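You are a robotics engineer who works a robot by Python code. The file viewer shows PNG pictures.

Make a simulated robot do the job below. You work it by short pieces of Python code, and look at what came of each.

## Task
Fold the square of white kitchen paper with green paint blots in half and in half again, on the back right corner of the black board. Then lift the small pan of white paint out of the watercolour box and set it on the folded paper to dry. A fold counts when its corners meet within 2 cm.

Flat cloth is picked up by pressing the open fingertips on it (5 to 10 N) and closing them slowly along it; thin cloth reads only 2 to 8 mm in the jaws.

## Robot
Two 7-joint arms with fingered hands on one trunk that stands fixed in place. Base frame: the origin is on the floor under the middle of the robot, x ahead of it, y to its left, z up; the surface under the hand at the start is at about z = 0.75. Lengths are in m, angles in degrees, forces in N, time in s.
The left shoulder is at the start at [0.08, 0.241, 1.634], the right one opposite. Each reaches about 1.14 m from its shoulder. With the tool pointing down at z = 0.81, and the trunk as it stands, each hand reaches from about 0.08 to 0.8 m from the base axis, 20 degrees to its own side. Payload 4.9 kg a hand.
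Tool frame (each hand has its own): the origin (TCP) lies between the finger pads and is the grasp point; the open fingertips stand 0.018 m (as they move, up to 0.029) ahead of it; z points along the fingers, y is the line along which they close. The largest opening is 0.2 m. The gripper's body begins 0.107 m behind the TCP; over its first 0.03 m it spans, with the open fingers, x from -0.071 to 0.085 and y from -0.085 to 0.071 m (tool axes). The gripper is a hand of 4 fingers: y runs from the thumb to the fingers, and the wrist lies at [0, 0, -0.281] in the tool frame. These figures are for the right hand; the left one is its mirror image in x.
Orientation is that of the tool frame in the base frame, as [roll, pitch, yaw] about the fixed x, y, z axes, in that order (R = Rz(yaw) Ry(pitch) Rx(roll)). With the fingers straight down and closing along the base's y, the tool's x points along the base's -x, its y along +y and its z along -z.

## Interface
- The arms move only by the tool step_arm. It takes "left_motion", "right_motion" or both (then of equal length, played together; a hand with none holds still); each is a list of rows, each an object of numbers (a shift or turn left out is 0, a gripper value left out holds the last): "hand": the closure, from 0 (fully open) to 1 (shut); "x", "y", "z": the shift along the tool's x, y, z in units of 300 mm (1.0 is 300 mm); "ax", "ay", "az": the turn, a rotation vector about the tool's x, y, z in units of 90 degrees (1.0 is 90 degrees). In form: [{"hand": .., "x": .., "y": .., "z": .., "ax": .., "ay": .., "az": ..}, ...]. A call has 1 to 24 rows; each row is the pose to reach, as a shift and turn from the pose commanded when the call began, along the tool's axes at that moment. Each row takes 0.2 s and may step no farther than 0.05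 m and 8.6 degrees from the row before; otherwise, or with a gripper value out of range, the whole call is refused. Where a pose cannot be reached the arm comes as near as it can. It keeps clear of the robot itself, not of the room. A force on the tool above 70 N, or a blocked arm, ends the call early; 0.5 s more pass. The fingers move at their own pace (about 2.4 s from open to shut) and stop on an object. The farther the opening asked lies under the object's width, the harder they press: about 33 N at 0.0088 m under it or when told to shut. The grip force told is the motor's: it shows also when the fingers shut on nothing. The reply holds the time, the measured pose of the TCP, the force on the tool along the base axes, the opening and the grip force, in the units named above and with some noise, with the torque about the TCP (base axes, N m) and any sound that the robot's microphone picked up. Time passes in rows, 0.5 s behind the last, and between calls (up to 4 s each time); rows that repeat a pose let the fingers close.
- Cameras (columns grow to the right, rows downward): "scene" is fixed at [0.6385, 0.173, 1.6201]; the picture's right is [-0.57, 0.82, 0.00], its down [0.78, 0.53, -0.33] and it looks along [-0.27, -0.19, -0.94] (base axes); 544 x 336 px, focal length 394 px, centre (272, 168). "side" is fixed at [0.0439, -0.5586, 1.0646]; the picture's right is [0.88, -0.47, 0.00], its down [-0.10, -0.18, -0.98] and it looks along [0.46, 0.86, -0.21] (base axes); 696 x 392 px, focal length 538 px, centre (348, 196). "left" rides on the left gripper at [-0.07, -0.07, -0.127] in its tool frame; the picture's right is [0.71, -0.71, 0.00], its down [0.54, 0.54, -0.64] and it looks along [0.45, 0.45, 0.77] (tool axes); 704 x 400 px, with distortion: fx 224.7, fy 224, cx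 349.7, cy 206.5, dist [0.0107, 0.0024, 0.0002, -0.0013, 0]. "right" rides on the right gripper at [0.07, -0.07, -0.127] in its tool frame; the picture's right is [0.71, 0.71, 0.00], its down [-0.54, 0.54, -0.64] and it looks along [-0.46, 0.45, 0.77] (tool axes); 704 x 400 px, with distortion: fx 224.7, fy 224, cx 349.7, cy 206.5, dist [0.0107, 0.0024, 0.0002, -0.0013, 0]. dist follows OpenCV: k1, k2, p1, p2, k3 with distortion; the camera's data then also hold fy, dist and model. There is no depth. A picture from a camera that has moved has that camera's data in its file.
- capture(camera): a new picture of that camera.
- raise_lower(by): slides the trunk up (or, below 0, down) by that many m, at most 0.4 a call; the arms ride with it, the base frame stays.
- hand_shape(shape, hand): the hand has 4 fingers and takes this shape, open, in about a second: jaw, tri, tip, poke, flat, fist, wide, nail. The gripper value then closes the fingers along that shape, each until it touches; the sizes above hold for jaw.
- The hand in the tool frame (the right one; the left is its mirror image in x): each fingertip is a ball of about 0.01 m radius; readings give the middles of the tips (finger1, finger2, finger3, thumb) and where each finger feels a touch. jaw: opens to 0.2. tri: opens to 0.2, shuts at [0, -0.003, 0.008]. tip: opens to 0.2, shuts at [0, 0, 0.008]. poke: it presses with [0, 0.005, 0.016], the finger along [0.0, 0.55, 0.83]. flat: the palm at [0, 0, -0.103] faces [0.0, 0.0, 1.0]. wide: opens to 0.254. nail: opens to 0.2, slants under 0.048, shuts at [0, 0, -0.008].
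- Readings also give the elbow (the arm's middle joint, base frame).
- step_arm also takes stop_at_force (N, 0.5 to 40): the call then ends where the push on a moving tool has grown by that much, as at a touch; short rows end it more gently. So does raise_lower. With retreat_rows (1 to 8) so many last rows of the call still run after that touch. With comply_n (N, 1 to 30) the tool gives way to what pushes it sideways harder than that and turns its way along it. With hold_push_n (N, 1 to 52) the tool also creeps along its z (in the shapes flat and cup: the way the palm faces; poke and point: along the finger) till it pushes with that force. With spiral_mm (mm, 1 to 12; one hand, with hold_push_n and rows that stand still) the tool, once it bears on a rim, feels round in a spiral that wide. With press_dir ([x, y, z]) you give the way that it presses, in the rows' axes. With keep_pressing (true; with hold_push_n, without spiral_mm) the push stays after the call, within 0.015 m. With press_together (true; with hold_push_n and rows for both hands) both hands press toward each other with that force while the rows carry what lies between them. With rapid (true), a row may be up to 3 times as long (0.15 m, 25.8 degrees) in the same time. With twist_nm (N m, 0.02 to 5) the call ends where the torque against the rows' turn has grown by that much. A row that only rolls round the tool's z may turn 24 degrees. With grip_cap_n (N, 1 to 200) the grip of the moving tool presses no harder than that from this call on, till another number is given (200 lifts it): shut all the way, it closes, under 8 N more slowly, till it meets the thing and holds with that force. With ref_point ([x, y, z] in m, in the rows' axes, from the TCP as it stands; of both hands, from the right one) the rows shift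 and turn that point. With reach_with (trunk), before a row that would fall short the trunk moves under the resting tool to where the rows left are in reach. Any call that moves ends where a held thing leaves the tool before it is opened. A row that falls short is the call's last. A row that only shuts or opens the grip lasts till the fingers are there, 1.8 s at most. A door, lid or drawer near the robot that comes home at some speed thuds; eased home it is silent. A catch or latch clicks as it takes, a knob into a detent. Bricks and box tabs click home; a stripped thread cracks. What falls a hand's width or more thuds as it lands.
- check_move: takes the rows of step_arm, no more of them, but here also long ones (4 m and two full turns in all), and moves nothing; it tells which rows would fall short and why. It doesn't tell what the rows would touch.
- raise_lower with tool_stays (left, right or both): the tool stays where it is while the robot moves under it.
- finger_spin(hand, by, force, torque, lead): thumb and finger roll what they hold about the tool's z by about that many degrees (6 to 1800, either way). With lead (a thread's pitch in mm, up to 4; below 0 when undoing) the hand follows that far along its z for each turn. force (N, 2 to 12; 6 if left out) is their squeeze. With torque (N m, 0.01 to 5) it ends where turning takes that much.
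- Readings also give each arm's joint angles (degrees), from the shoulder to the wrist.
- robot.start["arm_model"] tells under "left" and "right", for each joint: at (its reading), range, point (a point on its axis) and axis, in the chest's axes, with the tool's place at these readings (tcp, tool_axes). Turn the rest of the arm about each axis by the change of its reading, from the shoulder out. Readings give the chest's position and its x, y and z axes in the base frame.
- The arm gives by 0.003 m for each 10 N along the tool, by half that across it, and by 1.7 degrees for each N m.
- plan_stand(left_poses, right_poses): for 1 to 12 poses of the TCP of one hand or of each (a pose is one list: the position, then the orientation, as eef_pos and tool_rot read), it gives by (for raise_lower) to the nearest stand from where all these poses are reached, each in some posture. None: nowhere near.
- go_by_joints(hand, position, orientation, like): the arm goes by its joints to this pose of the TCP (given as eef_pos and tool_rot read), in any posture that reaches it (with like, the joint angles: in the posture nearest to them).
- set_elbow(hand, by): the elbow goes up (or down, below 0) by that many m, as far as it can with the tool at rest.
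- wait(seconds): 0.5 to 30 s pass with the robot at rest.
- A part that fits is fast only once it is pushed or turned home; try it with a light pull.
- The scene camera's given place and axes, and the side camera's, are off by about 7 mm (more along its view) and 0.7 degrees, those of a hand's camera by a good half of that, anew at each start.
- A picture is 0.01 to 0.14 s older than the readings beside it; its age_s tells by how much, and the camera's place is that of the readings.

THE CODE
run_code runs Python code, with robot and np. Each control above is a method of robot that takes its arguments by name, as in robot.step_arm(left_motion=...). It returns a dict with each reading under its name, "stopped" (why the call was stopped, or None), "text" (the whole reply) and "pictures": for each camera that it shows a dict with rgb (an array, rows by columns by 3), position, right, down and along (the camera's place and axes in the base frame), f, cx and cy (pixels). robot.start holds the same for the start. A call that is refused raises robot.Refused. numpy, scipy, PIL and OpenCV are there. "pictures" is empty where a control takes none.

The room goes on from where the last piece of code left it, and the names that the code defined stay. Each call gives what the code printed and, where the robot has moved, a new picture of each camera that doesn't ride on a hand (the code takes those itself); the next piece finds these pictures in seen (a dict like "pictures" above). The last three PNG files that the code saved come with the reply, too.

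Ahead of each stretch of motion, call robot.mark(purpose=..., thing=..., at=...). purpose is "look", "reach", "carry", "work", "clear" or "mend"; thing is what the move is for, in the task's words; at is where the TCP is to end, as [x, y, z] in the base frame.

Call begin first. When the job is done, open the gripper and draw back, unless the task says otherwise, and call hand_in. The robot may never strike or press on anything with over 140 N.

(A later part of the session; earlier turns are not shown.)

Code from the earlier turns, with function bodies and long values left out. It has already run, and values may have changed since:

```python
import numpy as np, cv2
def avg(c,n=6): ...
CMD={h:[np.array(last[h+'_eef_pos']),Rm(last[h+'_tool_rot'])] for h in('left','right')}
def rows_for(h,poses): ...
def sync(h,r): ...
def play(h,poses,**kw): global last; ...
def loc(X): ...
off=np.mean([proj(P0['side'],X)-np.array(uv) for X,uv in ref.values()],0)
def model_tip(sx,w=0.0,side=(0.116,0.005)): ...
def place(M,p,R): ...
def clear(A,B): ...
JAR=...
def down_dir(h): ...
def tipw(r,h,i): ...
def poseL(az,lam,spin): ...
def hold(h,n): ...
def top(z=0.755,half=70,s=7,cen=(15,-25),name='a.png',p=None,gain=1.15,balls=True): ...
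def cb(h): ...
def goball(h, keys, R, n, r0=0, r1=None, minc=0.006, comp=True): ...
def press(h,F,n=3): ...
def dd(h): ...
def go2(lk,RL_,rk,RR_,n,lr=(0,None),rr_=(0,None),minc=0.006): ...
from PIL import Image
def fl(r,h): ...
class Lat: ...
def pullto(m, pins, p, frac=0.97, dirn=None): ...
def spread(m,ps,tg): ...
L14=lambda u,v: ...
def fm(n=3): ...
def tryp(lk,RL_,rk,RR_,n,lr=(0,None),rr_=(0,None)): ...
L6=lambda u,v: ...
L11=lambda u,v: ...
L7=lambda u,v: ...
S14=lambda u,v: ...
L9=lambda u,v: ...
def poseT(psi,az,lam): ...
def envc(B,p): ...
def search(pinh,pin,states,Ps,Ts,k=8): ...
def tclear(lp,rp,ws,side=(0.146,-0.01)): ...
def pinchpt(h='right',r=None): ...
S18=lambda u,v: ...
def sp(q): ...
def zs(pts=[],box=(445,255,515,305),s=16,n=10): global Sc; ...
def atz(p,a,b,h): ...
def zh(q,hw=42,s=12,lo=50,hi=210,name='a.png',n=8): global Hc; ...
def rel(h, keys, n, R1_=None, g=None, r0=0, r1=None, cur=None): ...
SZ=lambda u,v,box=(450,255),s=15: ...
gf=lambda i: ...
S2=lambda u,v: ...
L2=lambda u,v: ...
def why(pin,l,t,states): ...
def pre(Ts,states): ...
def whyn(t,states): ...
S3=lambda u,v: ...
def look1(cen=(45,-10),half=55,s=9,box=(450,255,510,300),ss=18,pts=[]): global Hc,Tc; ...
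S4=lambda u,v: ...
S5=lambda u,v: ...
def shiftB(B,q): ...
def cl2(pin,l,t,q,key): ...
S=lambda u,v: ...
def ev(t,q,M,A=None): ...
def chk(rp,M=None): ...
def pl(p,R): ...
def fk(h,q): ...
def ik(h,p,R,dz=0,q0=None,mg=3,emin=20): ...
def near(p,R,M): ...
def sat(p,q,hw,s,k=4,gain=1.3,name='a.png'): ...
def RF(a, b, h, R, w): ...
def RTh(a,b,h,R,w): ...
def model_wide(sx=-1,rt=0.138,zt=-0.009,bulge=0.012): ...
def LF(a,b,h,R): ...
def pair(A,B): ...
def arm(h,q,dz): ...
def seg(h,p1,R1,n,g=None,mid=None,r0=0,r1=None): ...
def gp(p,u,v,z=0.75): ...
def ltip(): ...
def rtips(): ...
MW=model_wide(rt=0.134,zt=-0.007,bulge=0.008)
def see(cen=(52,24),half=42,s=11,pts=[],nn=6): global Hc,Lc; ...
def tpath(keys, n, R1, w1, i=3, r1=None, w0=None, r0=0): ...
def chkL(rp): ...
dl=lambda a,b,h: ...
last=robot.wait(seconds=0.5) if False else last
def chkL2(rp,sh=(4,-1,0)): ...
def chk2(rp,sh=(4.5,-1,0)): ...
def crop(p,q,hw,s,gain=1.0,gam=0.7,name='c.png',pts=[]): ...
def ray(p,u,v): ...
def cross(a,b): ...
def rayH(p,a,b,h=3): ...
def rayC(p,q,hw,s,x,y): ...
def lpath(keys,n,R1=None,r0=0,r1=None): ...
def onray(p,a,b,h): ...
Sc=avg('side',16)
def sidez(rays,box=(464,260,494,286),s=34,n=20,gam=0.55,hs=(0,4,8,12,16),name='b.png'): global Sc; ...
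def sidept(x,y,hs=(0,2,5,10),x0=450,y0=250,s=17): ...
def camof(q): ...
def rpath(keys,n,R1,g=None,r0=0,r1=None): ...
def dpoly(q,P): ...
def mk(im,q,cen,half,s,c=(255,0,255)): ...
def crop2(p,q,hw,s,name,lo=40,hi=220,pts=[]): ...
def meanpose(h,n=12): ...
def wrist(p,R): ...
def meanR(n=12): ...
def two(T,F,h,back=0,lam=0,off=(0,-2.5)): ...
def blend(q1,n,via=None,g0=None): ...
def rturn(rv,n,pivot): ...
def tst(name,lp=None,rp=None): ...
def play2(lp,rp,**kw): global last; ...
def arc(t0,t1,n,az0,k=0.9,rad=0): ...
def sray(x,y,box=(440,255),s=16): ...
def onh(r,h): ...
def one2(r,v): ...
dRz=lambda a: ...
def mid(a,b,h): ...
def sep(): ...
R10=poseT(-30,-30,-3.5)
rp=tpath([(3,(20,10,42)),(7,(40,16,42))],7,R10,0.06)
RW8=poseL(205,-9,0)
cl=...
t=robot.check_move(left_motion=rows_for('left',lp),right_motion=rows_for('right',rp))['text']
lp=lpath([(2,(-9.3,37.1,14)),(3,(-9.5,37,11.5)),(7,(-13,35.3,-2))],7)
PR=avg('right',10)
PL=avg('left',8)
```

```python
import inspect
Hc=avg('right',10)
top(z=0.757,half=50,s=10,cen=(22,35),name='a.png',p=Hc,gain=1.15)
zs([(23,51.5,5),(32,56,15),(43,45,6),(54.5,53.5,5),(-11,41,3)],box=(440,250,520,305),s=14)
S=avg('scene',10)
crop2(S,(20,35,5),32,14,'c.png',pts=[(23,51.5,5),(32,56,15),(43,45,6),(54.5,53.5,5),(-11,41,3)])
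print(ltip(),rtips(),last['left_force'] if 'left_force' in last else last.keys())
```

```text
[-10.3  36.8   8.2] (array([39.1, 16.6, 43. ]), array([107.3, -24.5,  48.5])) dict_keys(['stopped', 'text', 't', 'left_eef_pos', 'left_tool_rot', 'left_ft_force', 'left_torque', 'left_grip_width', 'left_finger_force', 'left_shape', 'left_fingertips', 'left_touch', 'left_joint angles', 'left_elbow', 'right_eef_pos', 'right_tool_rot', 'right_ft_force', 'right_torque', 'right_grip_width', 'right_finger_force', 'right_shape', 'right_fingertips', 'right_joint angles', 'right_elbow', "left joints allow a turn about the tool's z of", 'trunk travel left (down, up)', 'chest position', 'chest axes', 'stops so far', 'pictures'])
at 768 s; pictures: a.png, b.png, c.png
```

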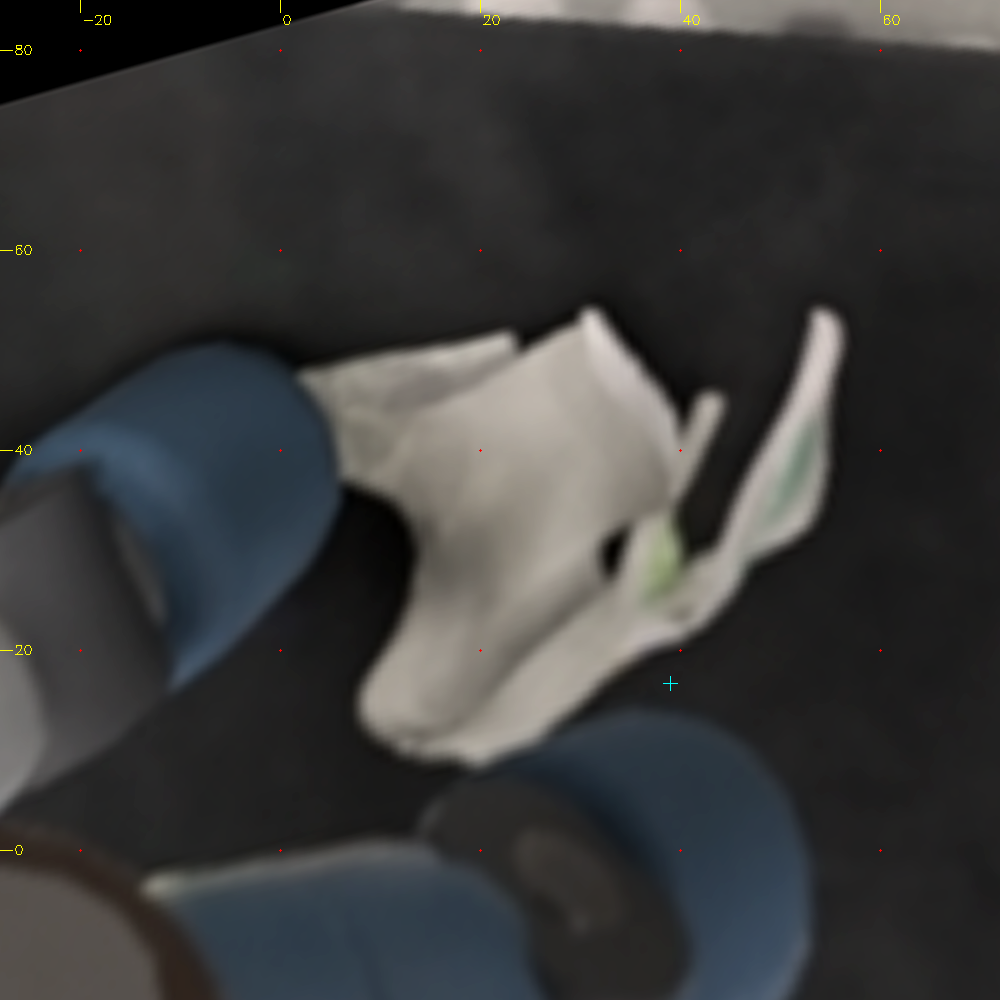

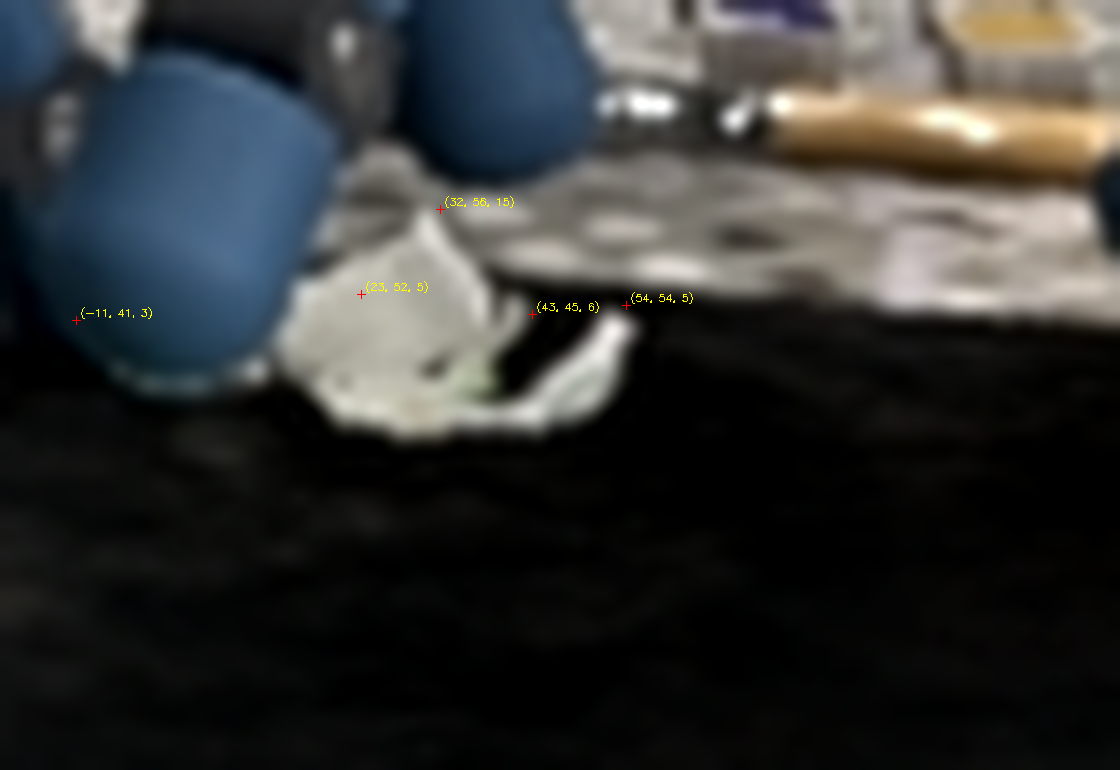

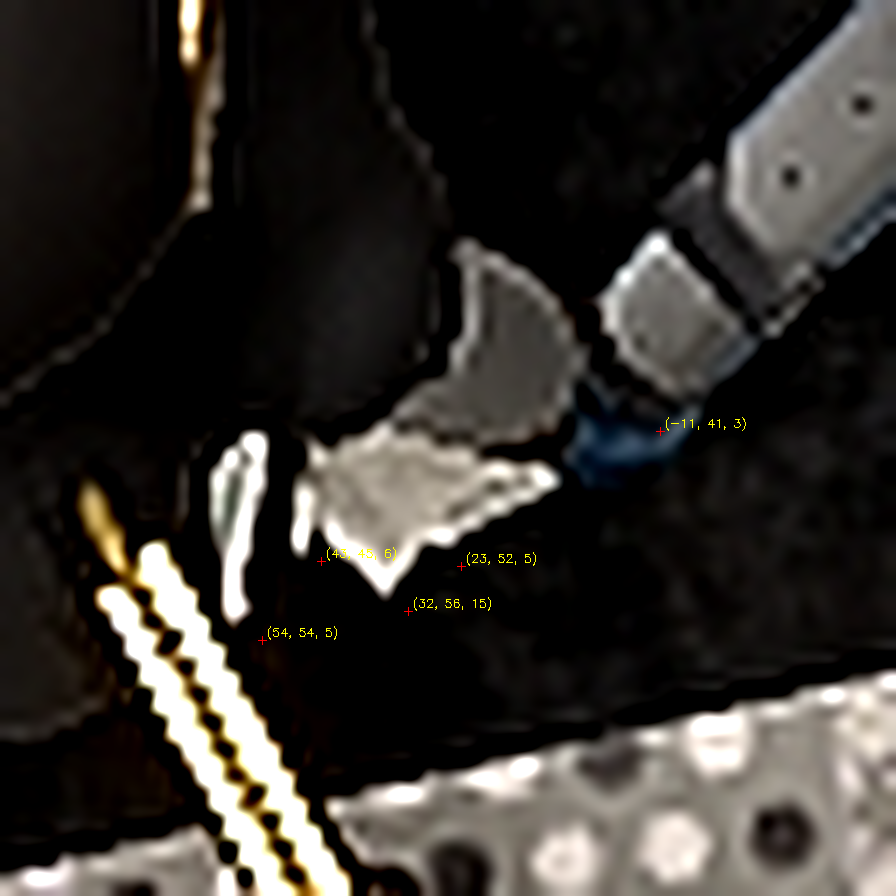

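```python
rp=tpath([(3,(24,38,36)),(6,(17.5,45.5,24))],6,R10,0.06)
print(chk2(rp))
tst('thumb to B',rp=rp)
print(CMD['right'][0],last['right_eef_pos'],last['left_ft_force'],last['right_ft_force'])
```

```text
[(14, 54), (10, 61), (8, 66), (6, 70), (4, 73), (3, 74)]
thumb to B | ['every row is in reach']
[0.6339 0.0466 0.8046] [0.6337, 0.0464, 0.8051] [-1.9, 0.3, 10.2] [-0.4, 0.3, -0.3]
at 768 s; pictures: scene, side
```

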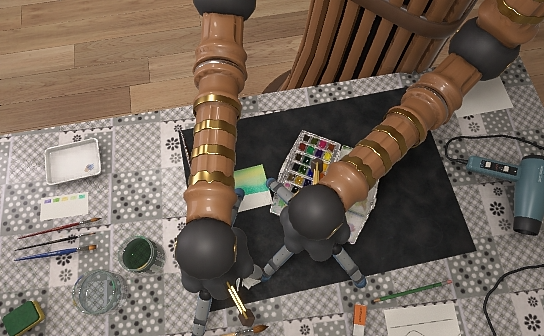

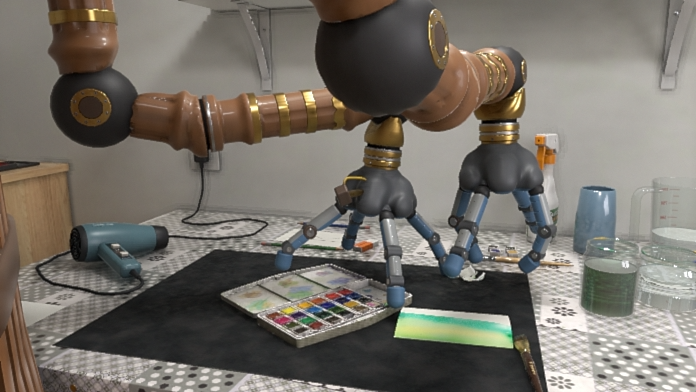

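```python
def opt(psi,lam,w,q=(17.5,45.5,11)):
    R=poseT(psi,psi,lam);rp=tpath([(6,q)],6,R,w);return chk2(rp[-1:])[0]
for psi in (-60,-45,-30,-15,0):
    print(psi,[(lam,w,opt(psi,lam,w)) for lam in (-3.5,-7) for w in (0.06,0.09,0.12)])
```

```text
-60 [(-3.5, 0.06, (5, 98)), (-3.5, 0.09, (5, 85)), (-3.5, 0.12, (5, 74)), (-7, 0.06, (5, 100)), (-7, 0.09, (5, 86)), (-7, 0.12, (5, 74))]
-45 [(-3.5, 0.06, (4, 81)), (-3.5, 0.09, (4, 60)), (-3.5, 0.12, (4, 39)), (-7, 0.06, (4, 84)), (-7, 0.09, (4, 63)), (-7, 0.12, (4, 40))]
-30 [(-3.5, 0.06, (1, 75)), (-3.5, 0.09, (1, 51)), (-3.5, 0.12, (1, 24)), (-7, 0.06, (0, 78)), (-7, 0.09, (0, 54)), (-7, 0.12, (0, 25))]
-15 [(-3.5, 0.06, (-4, 78)), (-3.5, 0.09, (-4, 57)), (-3.5, 0.12, (-4, 35)), (-7, 0.06, (-4, 82)), (-7, 0.09, (-4, 60)), (-7, 0.12, (-4, 36))]
0 [(-3.5, 0.06, (-7, 94)), (-3.5, 0.09, (-7, 80)), (-3.5, 0.12, (-7, 67)), (-7, 0.06, (-8, 97)), (-7, 0.09, (-8, 82)), (-7, 0.12, (-8, 67))]
at 768 s; pictures: none, as the robot has not moved
```

```python
R11=poseT(-45,-45,-3.5)
rp=tpath([(3,(25,38,38)),(6,(17.5,45.5,24))],6,R11,0.06)
print(chk2(rp));tst('thumb to B',rp=rp)
robot.mark(purpose='mend',thing='kitchen paper',at=[float(x) for x in rp[-1][0]])
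play('right',rp+[rp[-1]])
print(rtips(),last['left_ft_force'])
Hc=avg('right',8)
top(z=0.757,half=50,s=10,cen=(22,35),name='a.png',p=Hc,gain=1.15)
zs([(23,51.5,5),(32,56,15)],box=(440,250,520,305),s=14)
S=avg('scene',10)
crop2(S,(20,35,5),32,14,'c.png',pts=[(23,51.5,5)])
```

```text
[(16, 54), (13, 61), (11, 67), (9, 72), (7, 77), (5, 80)]
thumb to B | ['every row is in reach']
t 770.3 stopped None | pos [0.6265, 0.0797, 0.787] rot [176.1, 0.1, 5.9] F [0.1, -0.9, 0.5] w 0.0597 gf 0.1
(array([18.9, 46. , 24.9]), array([ 74.2, -11.3,  30.5])) [0.9, -0.1, 9.7]
at 770 s; pictures: scene, side, a.png, b.png, c.png
```

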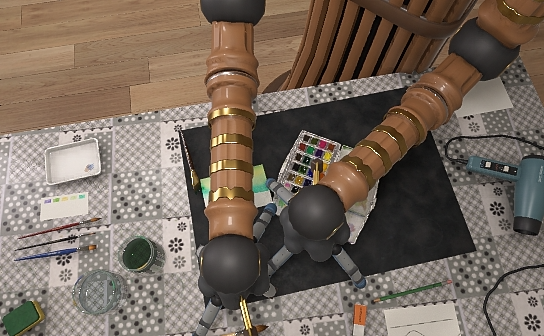

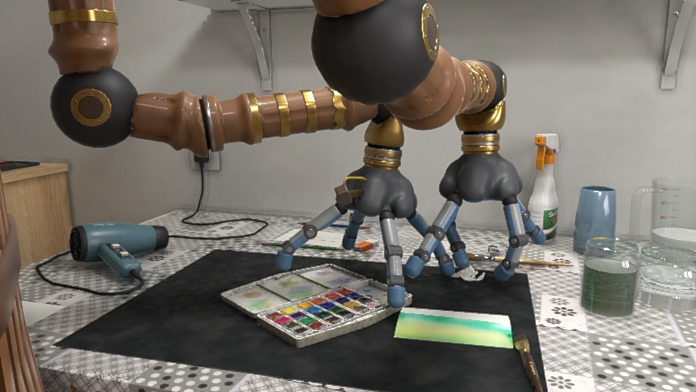

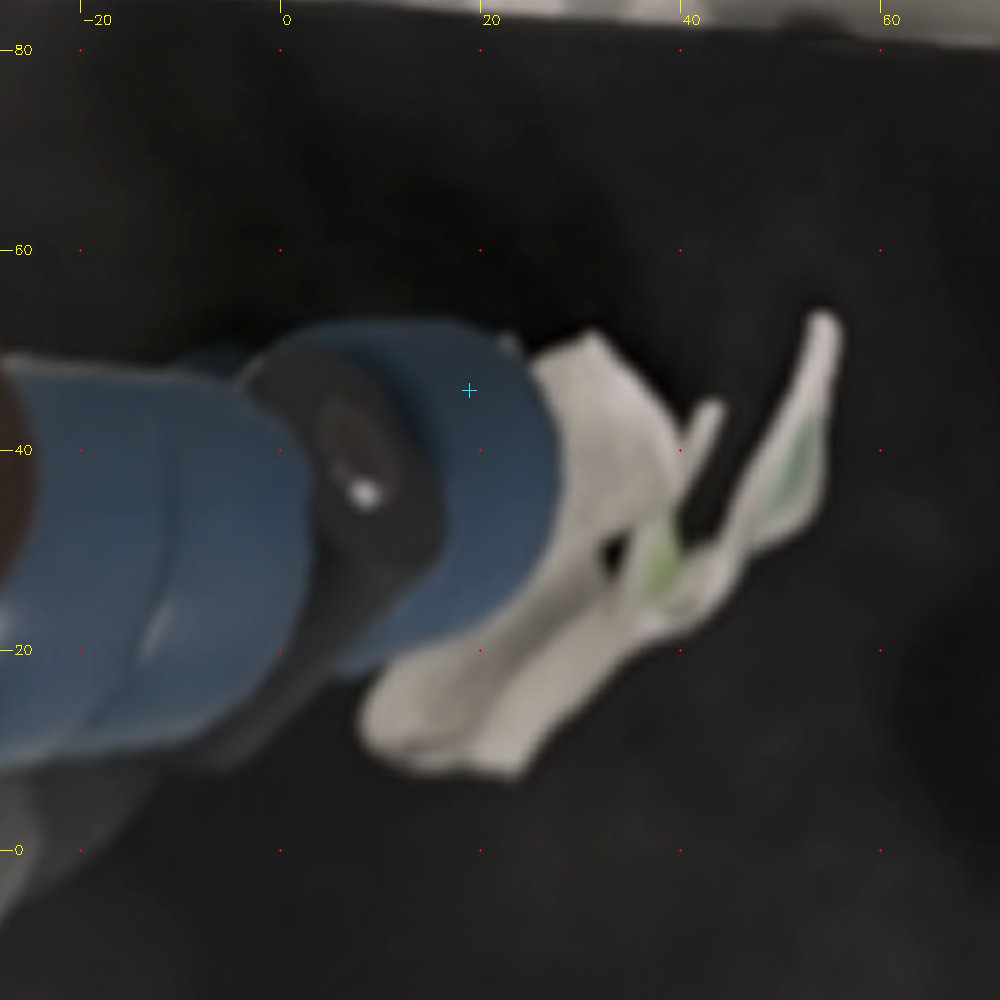

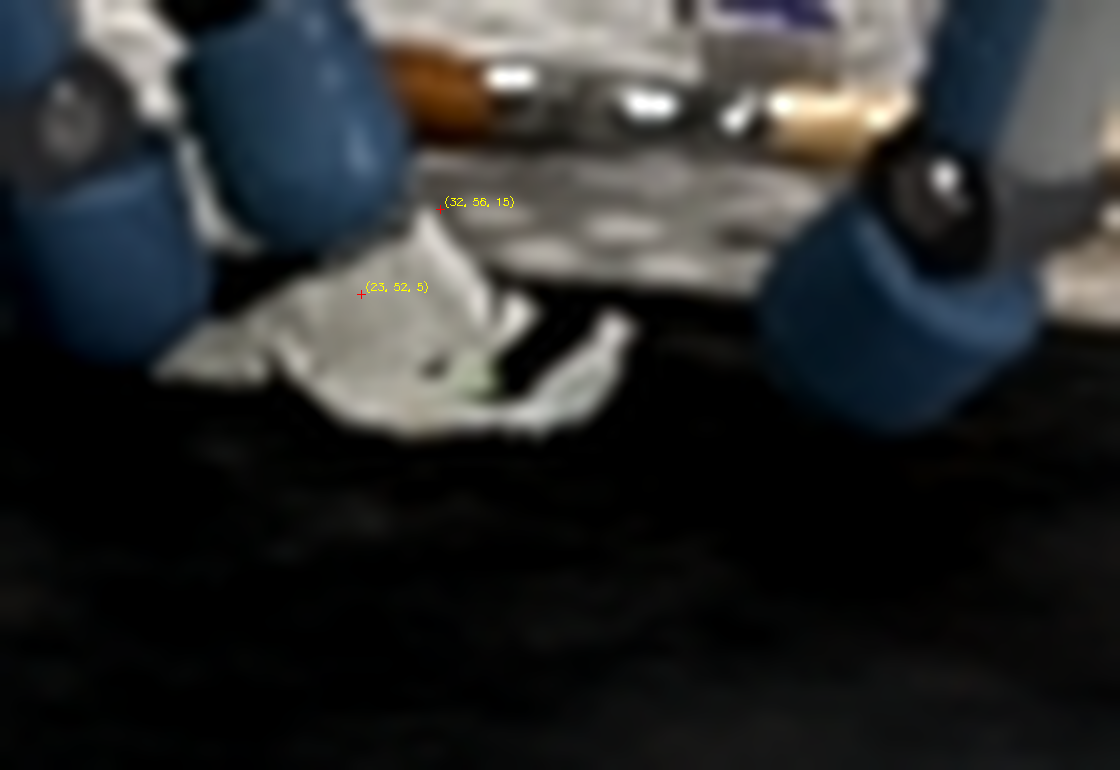

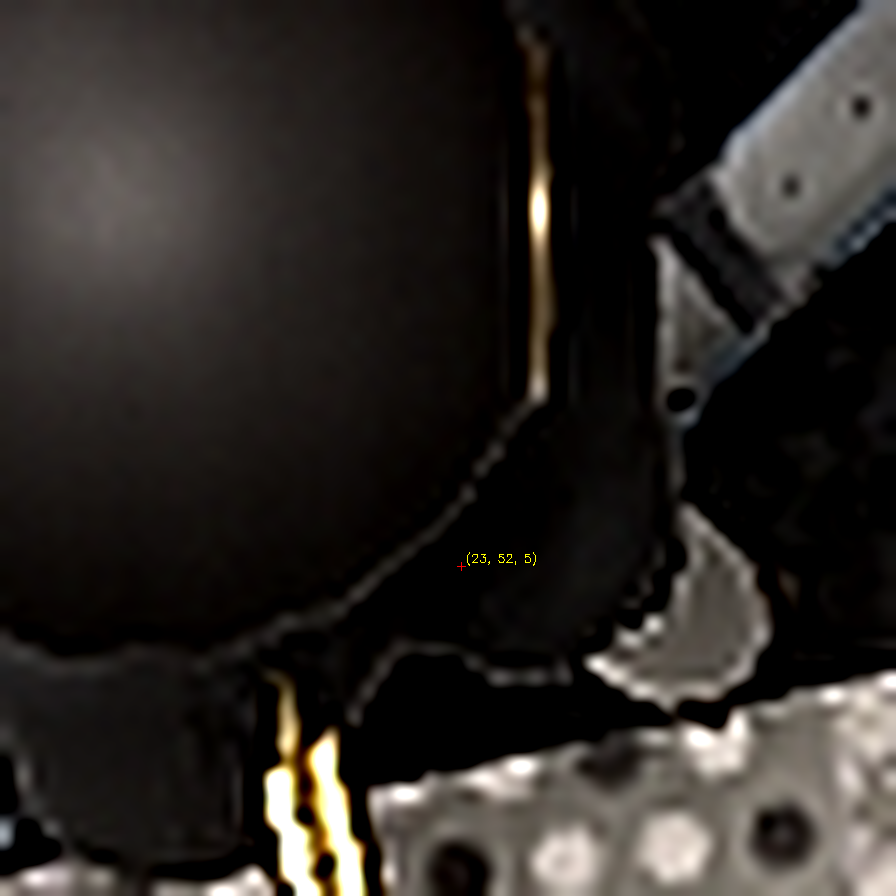

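```python
b=(440,250)
for n,(x,y) in dict(v1tip=(155,372),v1front=(265,385),Lbottom=(120,365),v1back=(215,320)).items():
    r=sray(x,y,box=b,s=14);print(n,onh(r,0),onh(r,2),onh(r,4))
r=sray(305,160,box=b,s=14);print('thumb centre',onh(r,24),one2(r,48))
r=sray(118,270,box=b,s=14);print('L centre',onh(r,11),one2(r,41),one2(r,45))
print(off, loc(np.array(Hc['position'])),loc(np.array(Sc['position'])))
Lc=avg('left',10)
top(z=0.755,half=50,s=10,cen=(10,35),name='a.png',p=Lc,gain=1.3)
Image.fromarray(Lc['rgb']).save('b.png')
```

```text
v1tip [-1.3 32.8  0. ] [-1.3 27.2  2. ] [-1.3 21.6  4. ]
v1front [11.7 30.8  0. ] [11.6 25.2  2. ] [11.6 19.6  4. ]
Lbottom [-5.5 34.5  0. ] [-5.4 28.9  2. ] [-5.4 23.3  4. ]
v1back [ 5.6 53.1  0. ] [ 5.6 47.4  2. ] [ 5.6 41.6  4. ]
thumb centre [15.5 44.6 24. ] [15.5 48.  22.9]
L centre [-6.2 37.5 11. ] [-6.2 41.   9.8] [-6.2 45.   8.4]
[-2.2872 -3.7751] [ 41.1121 120.5524 154.6   ] [   0.5228 -845.7944  312.6   ]
at 770 s; pictures: a.png, b.png
```

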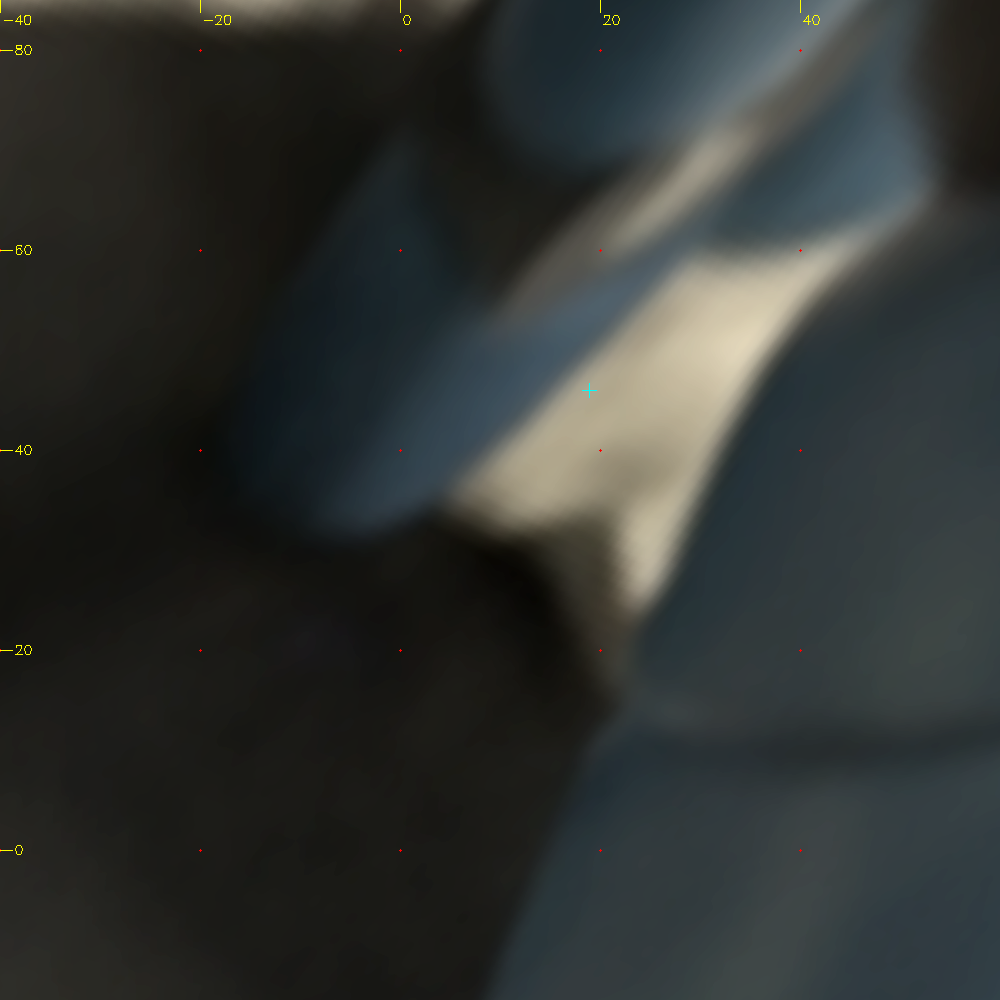

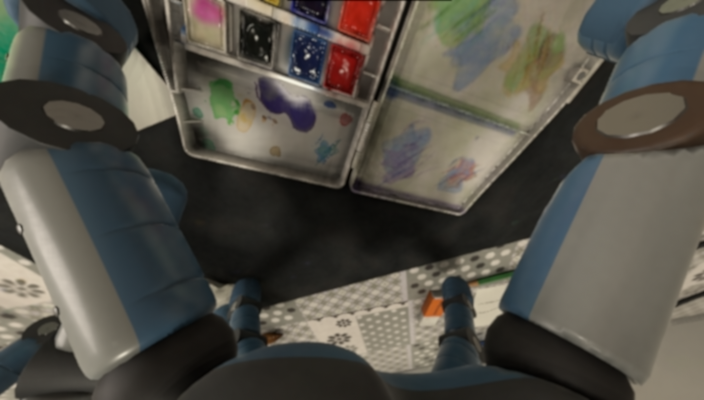

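```python
p0,R0=CMD['right']
rp=[(p0+dl(-0.5,-0.3,-5),R0,None),(p0+dl(-0.9,-0.6,-10),R0,None),(p0+dl(-0.9,-0.6,-13),R0,None)]
robot.mark(purpose='mend',thing='kitchen paper',at=[float(x) for x in p0+dl(15,9,-16)])
play('right',rp)
play('right',hold('right',5),hold_push_n=14,press_dir=down_dir('right'),keep_pressing=True)
print(rtips(),last['left_ft_force'],last.get('right_touch'))
Hc=avg('right',8)
top(z=0.756,half=50,s=10,cen=(22,35),name='a.png',p=Hc,gain=1.25)
zs([],box=(440,250,520,305),s=14)
```

```text
t 771.5 stopped None | pos [0.6237, 0.0801, 0.7734] rot [176.2, 0.1, 5.4] F [-0.4, -0.2, 2.6] w 0.0598 gf 0.0
t 773.0 stopped None | pos [0.6239, 0.0825, 0.7722] rot [177.4, 0.0, 5.8] F [-3.1, -0.7, 15.1] w 0.0581 gf 0.2
(array([17.2, 44.6, 10.9]), array([ 70.3, -10.7,  14.8])) [1.3, -0.3, 9.3] None
at 773 s; pictures: scene, side, a.png, b.png
```

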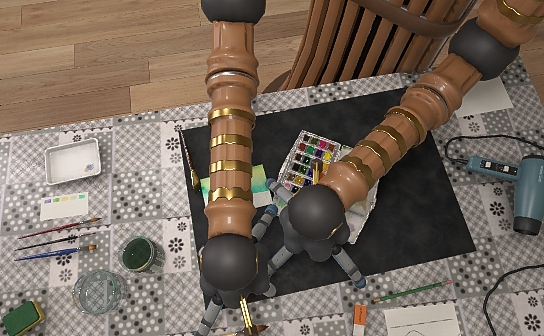

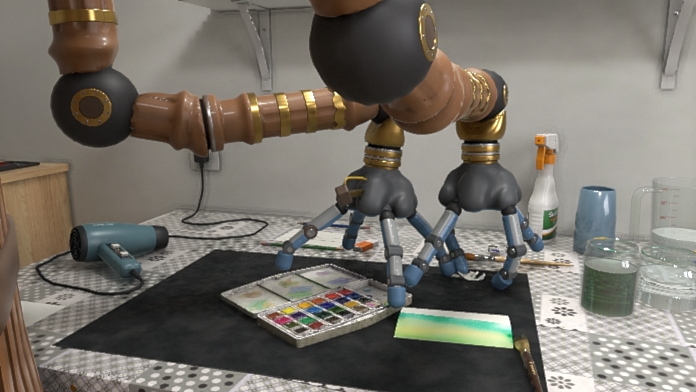

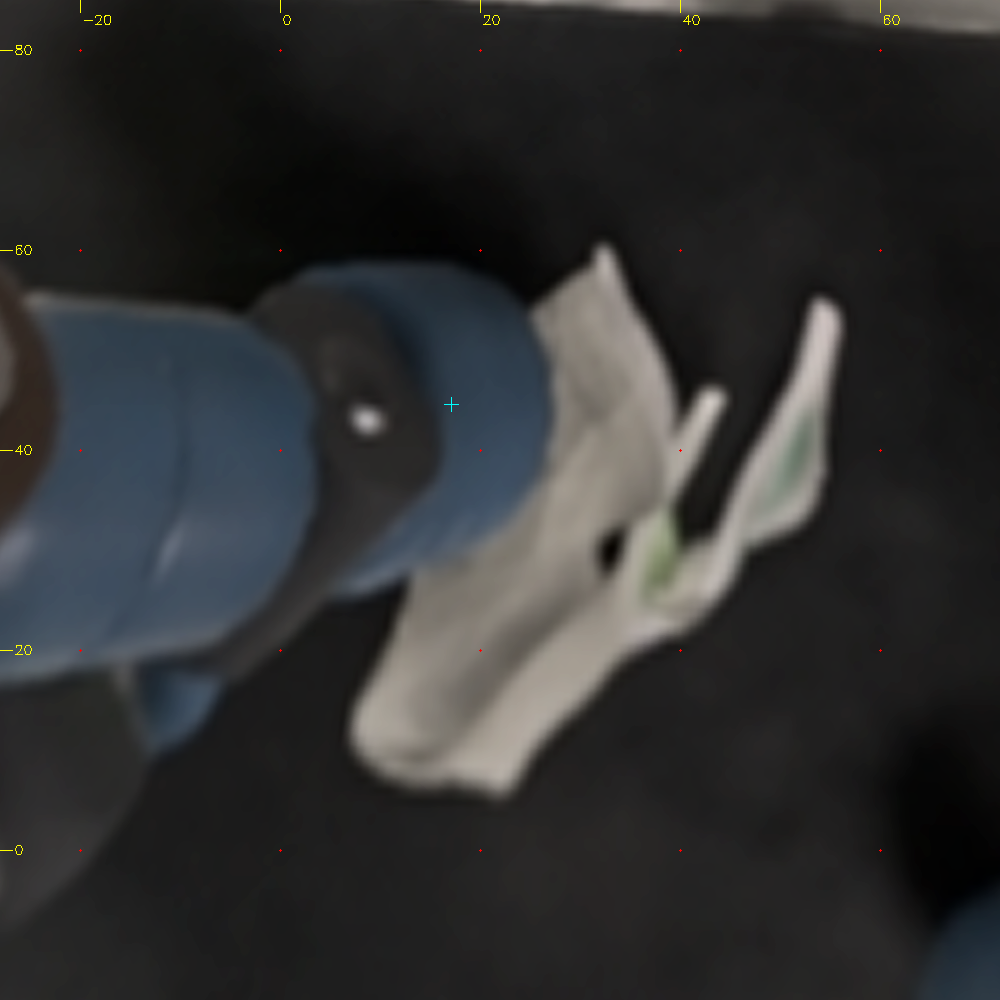

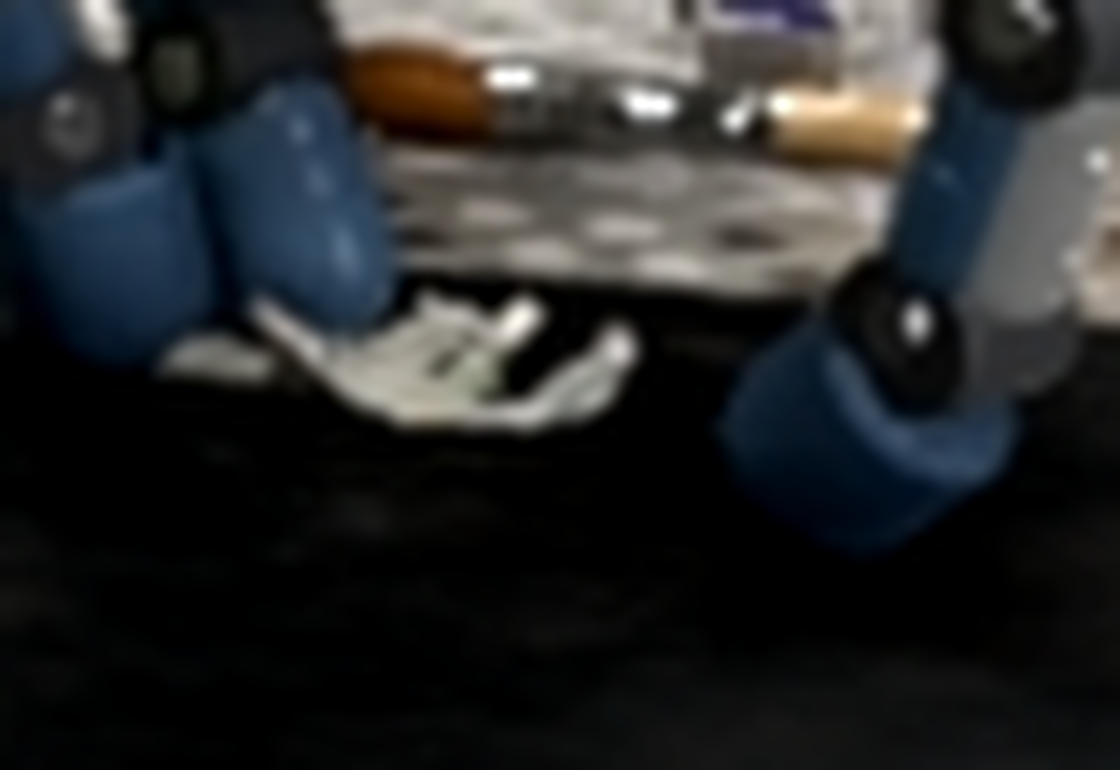

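```python
p0,R0=CMD['right'];d=np.array([np.cos(np.radians(30)),np.sin(np.radians(30))])
rp=[(p0+dl(*(d*s),0),R0,None) for s in (2,4,6,8,10,12,14,14,14)]
play('right',rp,hold_push_n=14,press_dir=down_dir('right'),keep_pressing=True)
print(rtips(),ltip(),last['left_ft_force'],last.get('right_touch'))
Hc=avg('right',8)
top(z=0.756,half=50,s=10,cen=(22,35),name='a.png',p=Hc,gain=1.25)
zs([],box=(440,250,520,305),s=14)
```

```text
t 775.3 stopped None | pos [0.6377, 0.0808, 0.7732] rot [177.6, 0.1, 5.9] F [-3.8, 2.6, 14.1] w 0.0591 gf 0.1
(array([26.3, 53.9, 10.4]), array([82.1, -3.2, 15.6])) [-10.9  35.5   7.5] [0.3, -0.7, 8.4] None
at 775 s; pictures: scene, side, a.png, b.png
```

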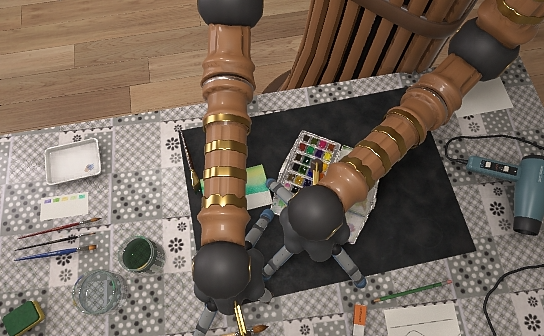

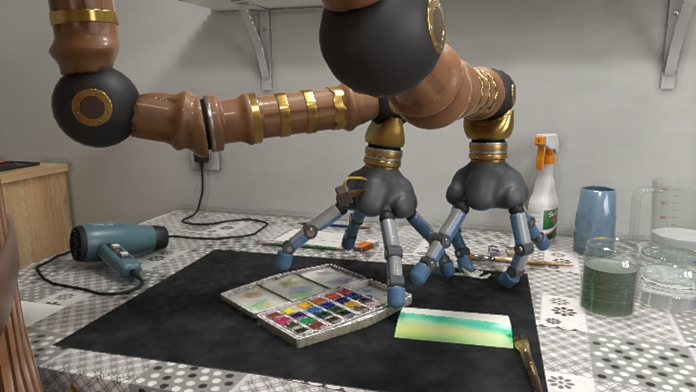

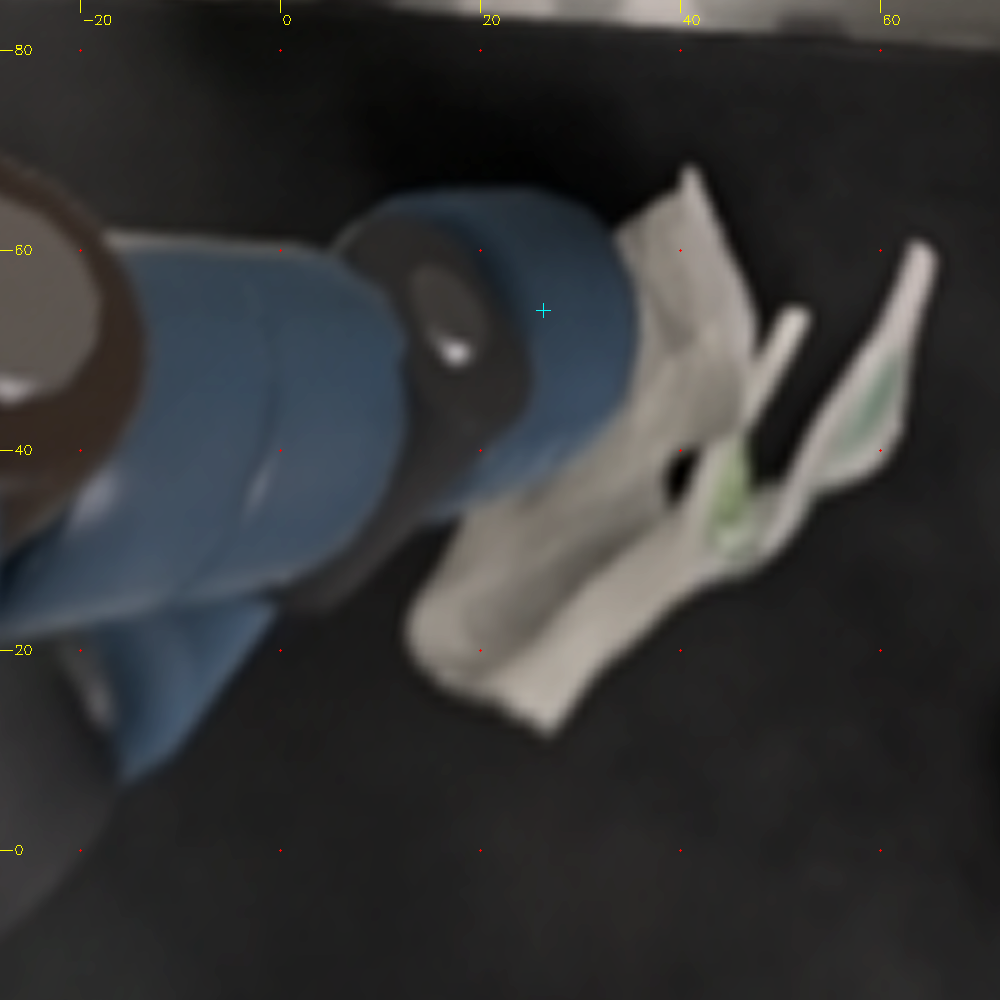

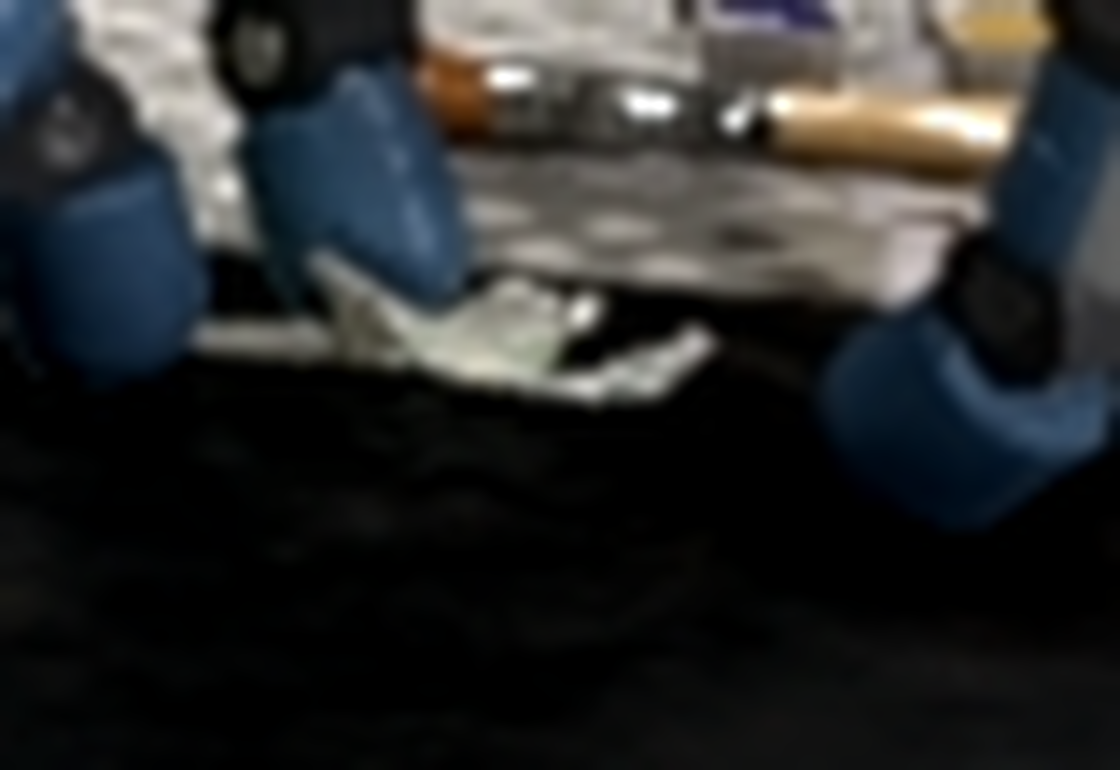

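```python
Lc=avg('left',10)
top(z=0.754,half=50,s=10,cen=(10,40),name='a.png',p=Lc,gain=1.4)
S=avg('scene',10)
crop2(S,(10,45,5),32,14,'c.png',pts=[(0,45,2)])
zs([],box=(435,255,485,290),s=22,n=16)
print(loc(np.array(Lc['position'])))
```

```text
[-154.8076 -107.6924  149.8   ]
at 775 s; pictures: a.png, c.png, b.png
```

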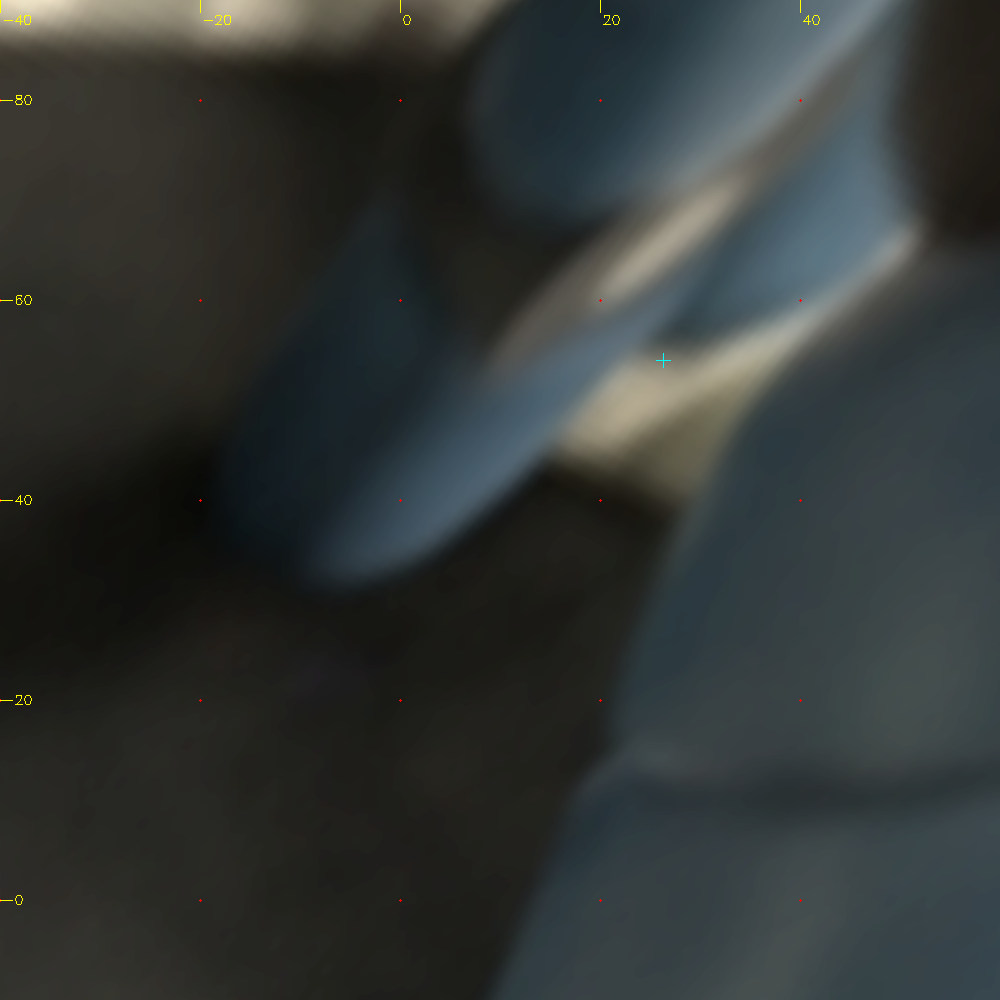

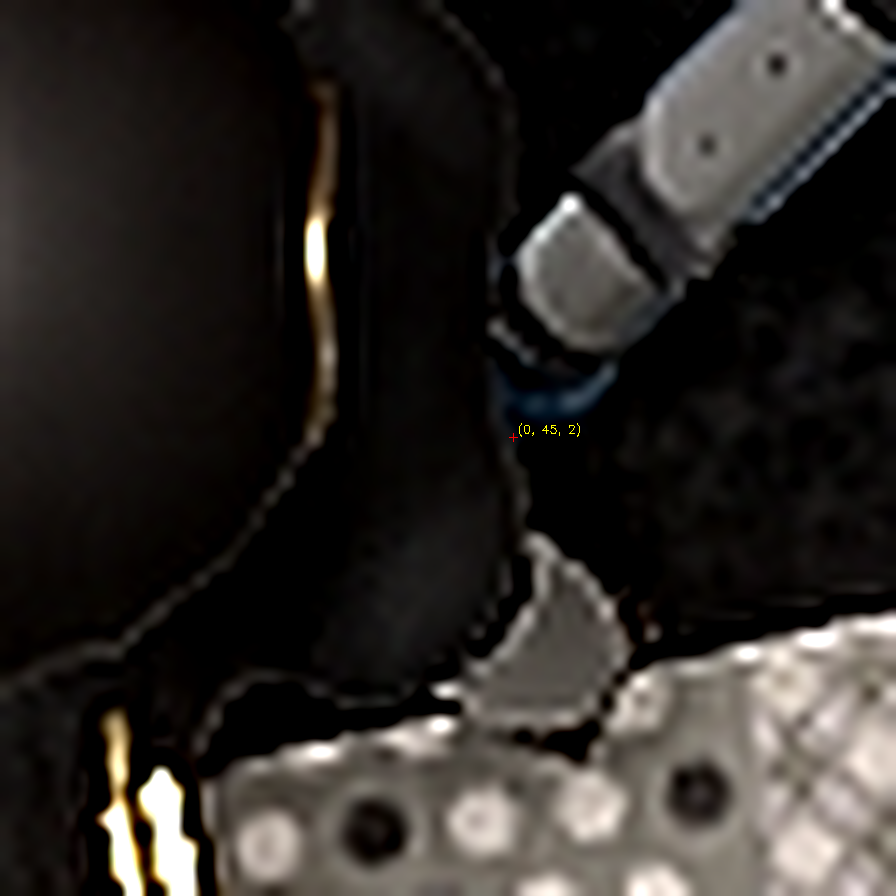

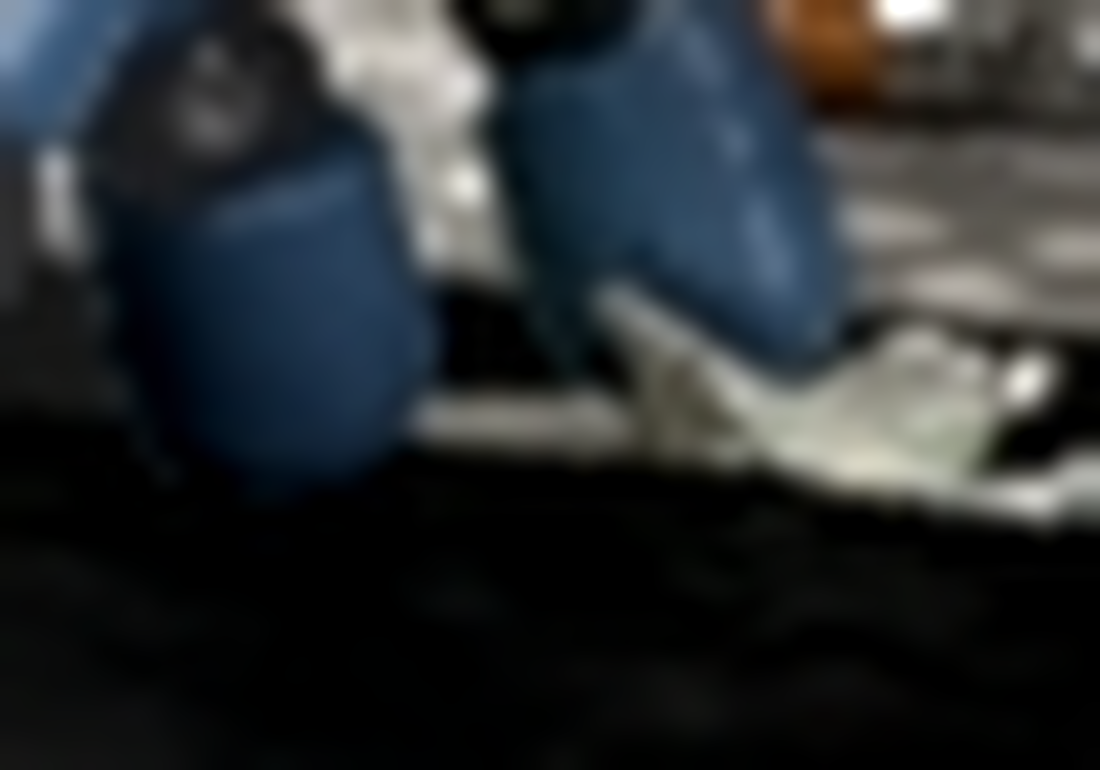

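```python
p0,R0=CMD['right']
robot.mark(purpose='clear',thing='kitchen paper',at=[float(x) for x in p0+dl(20,-28,32)])
rp=[(p0+dl(-1,-1,h),R11,None) for h in (1,3,6,10,15,21)]+[(p0+dl(4,-8,28),R11,None),(p0+dl(13,-19,32),R11,None),(p0+dl(20,-28,33),R11,None),(p0+dl(20,-28,33),R11,None)]
print(chk2(rp))
play('right',rp)
print(rtips(),ltip(),last['left_ft_force'])
Hc=avg('right',10);HB1=Hc
top(z=0.756,half=50,s=10,cen=(25,40),name='a.png',p=Hc,gain=1.2)
zs([],box=(440,250,520,305),s=14)
print(loc(np.array(Hc['position'])))
```

```text
[(16, 75), (16, 75), (16, 75), (16, 75), (16, 75), (17, 76), (21, 70), (25, 58), (27, 50), (27, 50)]
t 777.7 stopped None | pos [0.6354, 0.0449, 0.8014] rot [175.4, 0.0, 5.4] F [0.0, 0.1, 0.3] w 0.0603 gf 0.2
(array([48.6, 23.2, 38. ]), array([103. , -32.8,  45.4])) [-9.7 35.5  7.3] [-0.4, 0.2, 10.2]
[ 69.0999 100.4332 169.6   ]
at 778 s; pictures: scene, side, a.png, b.png
```

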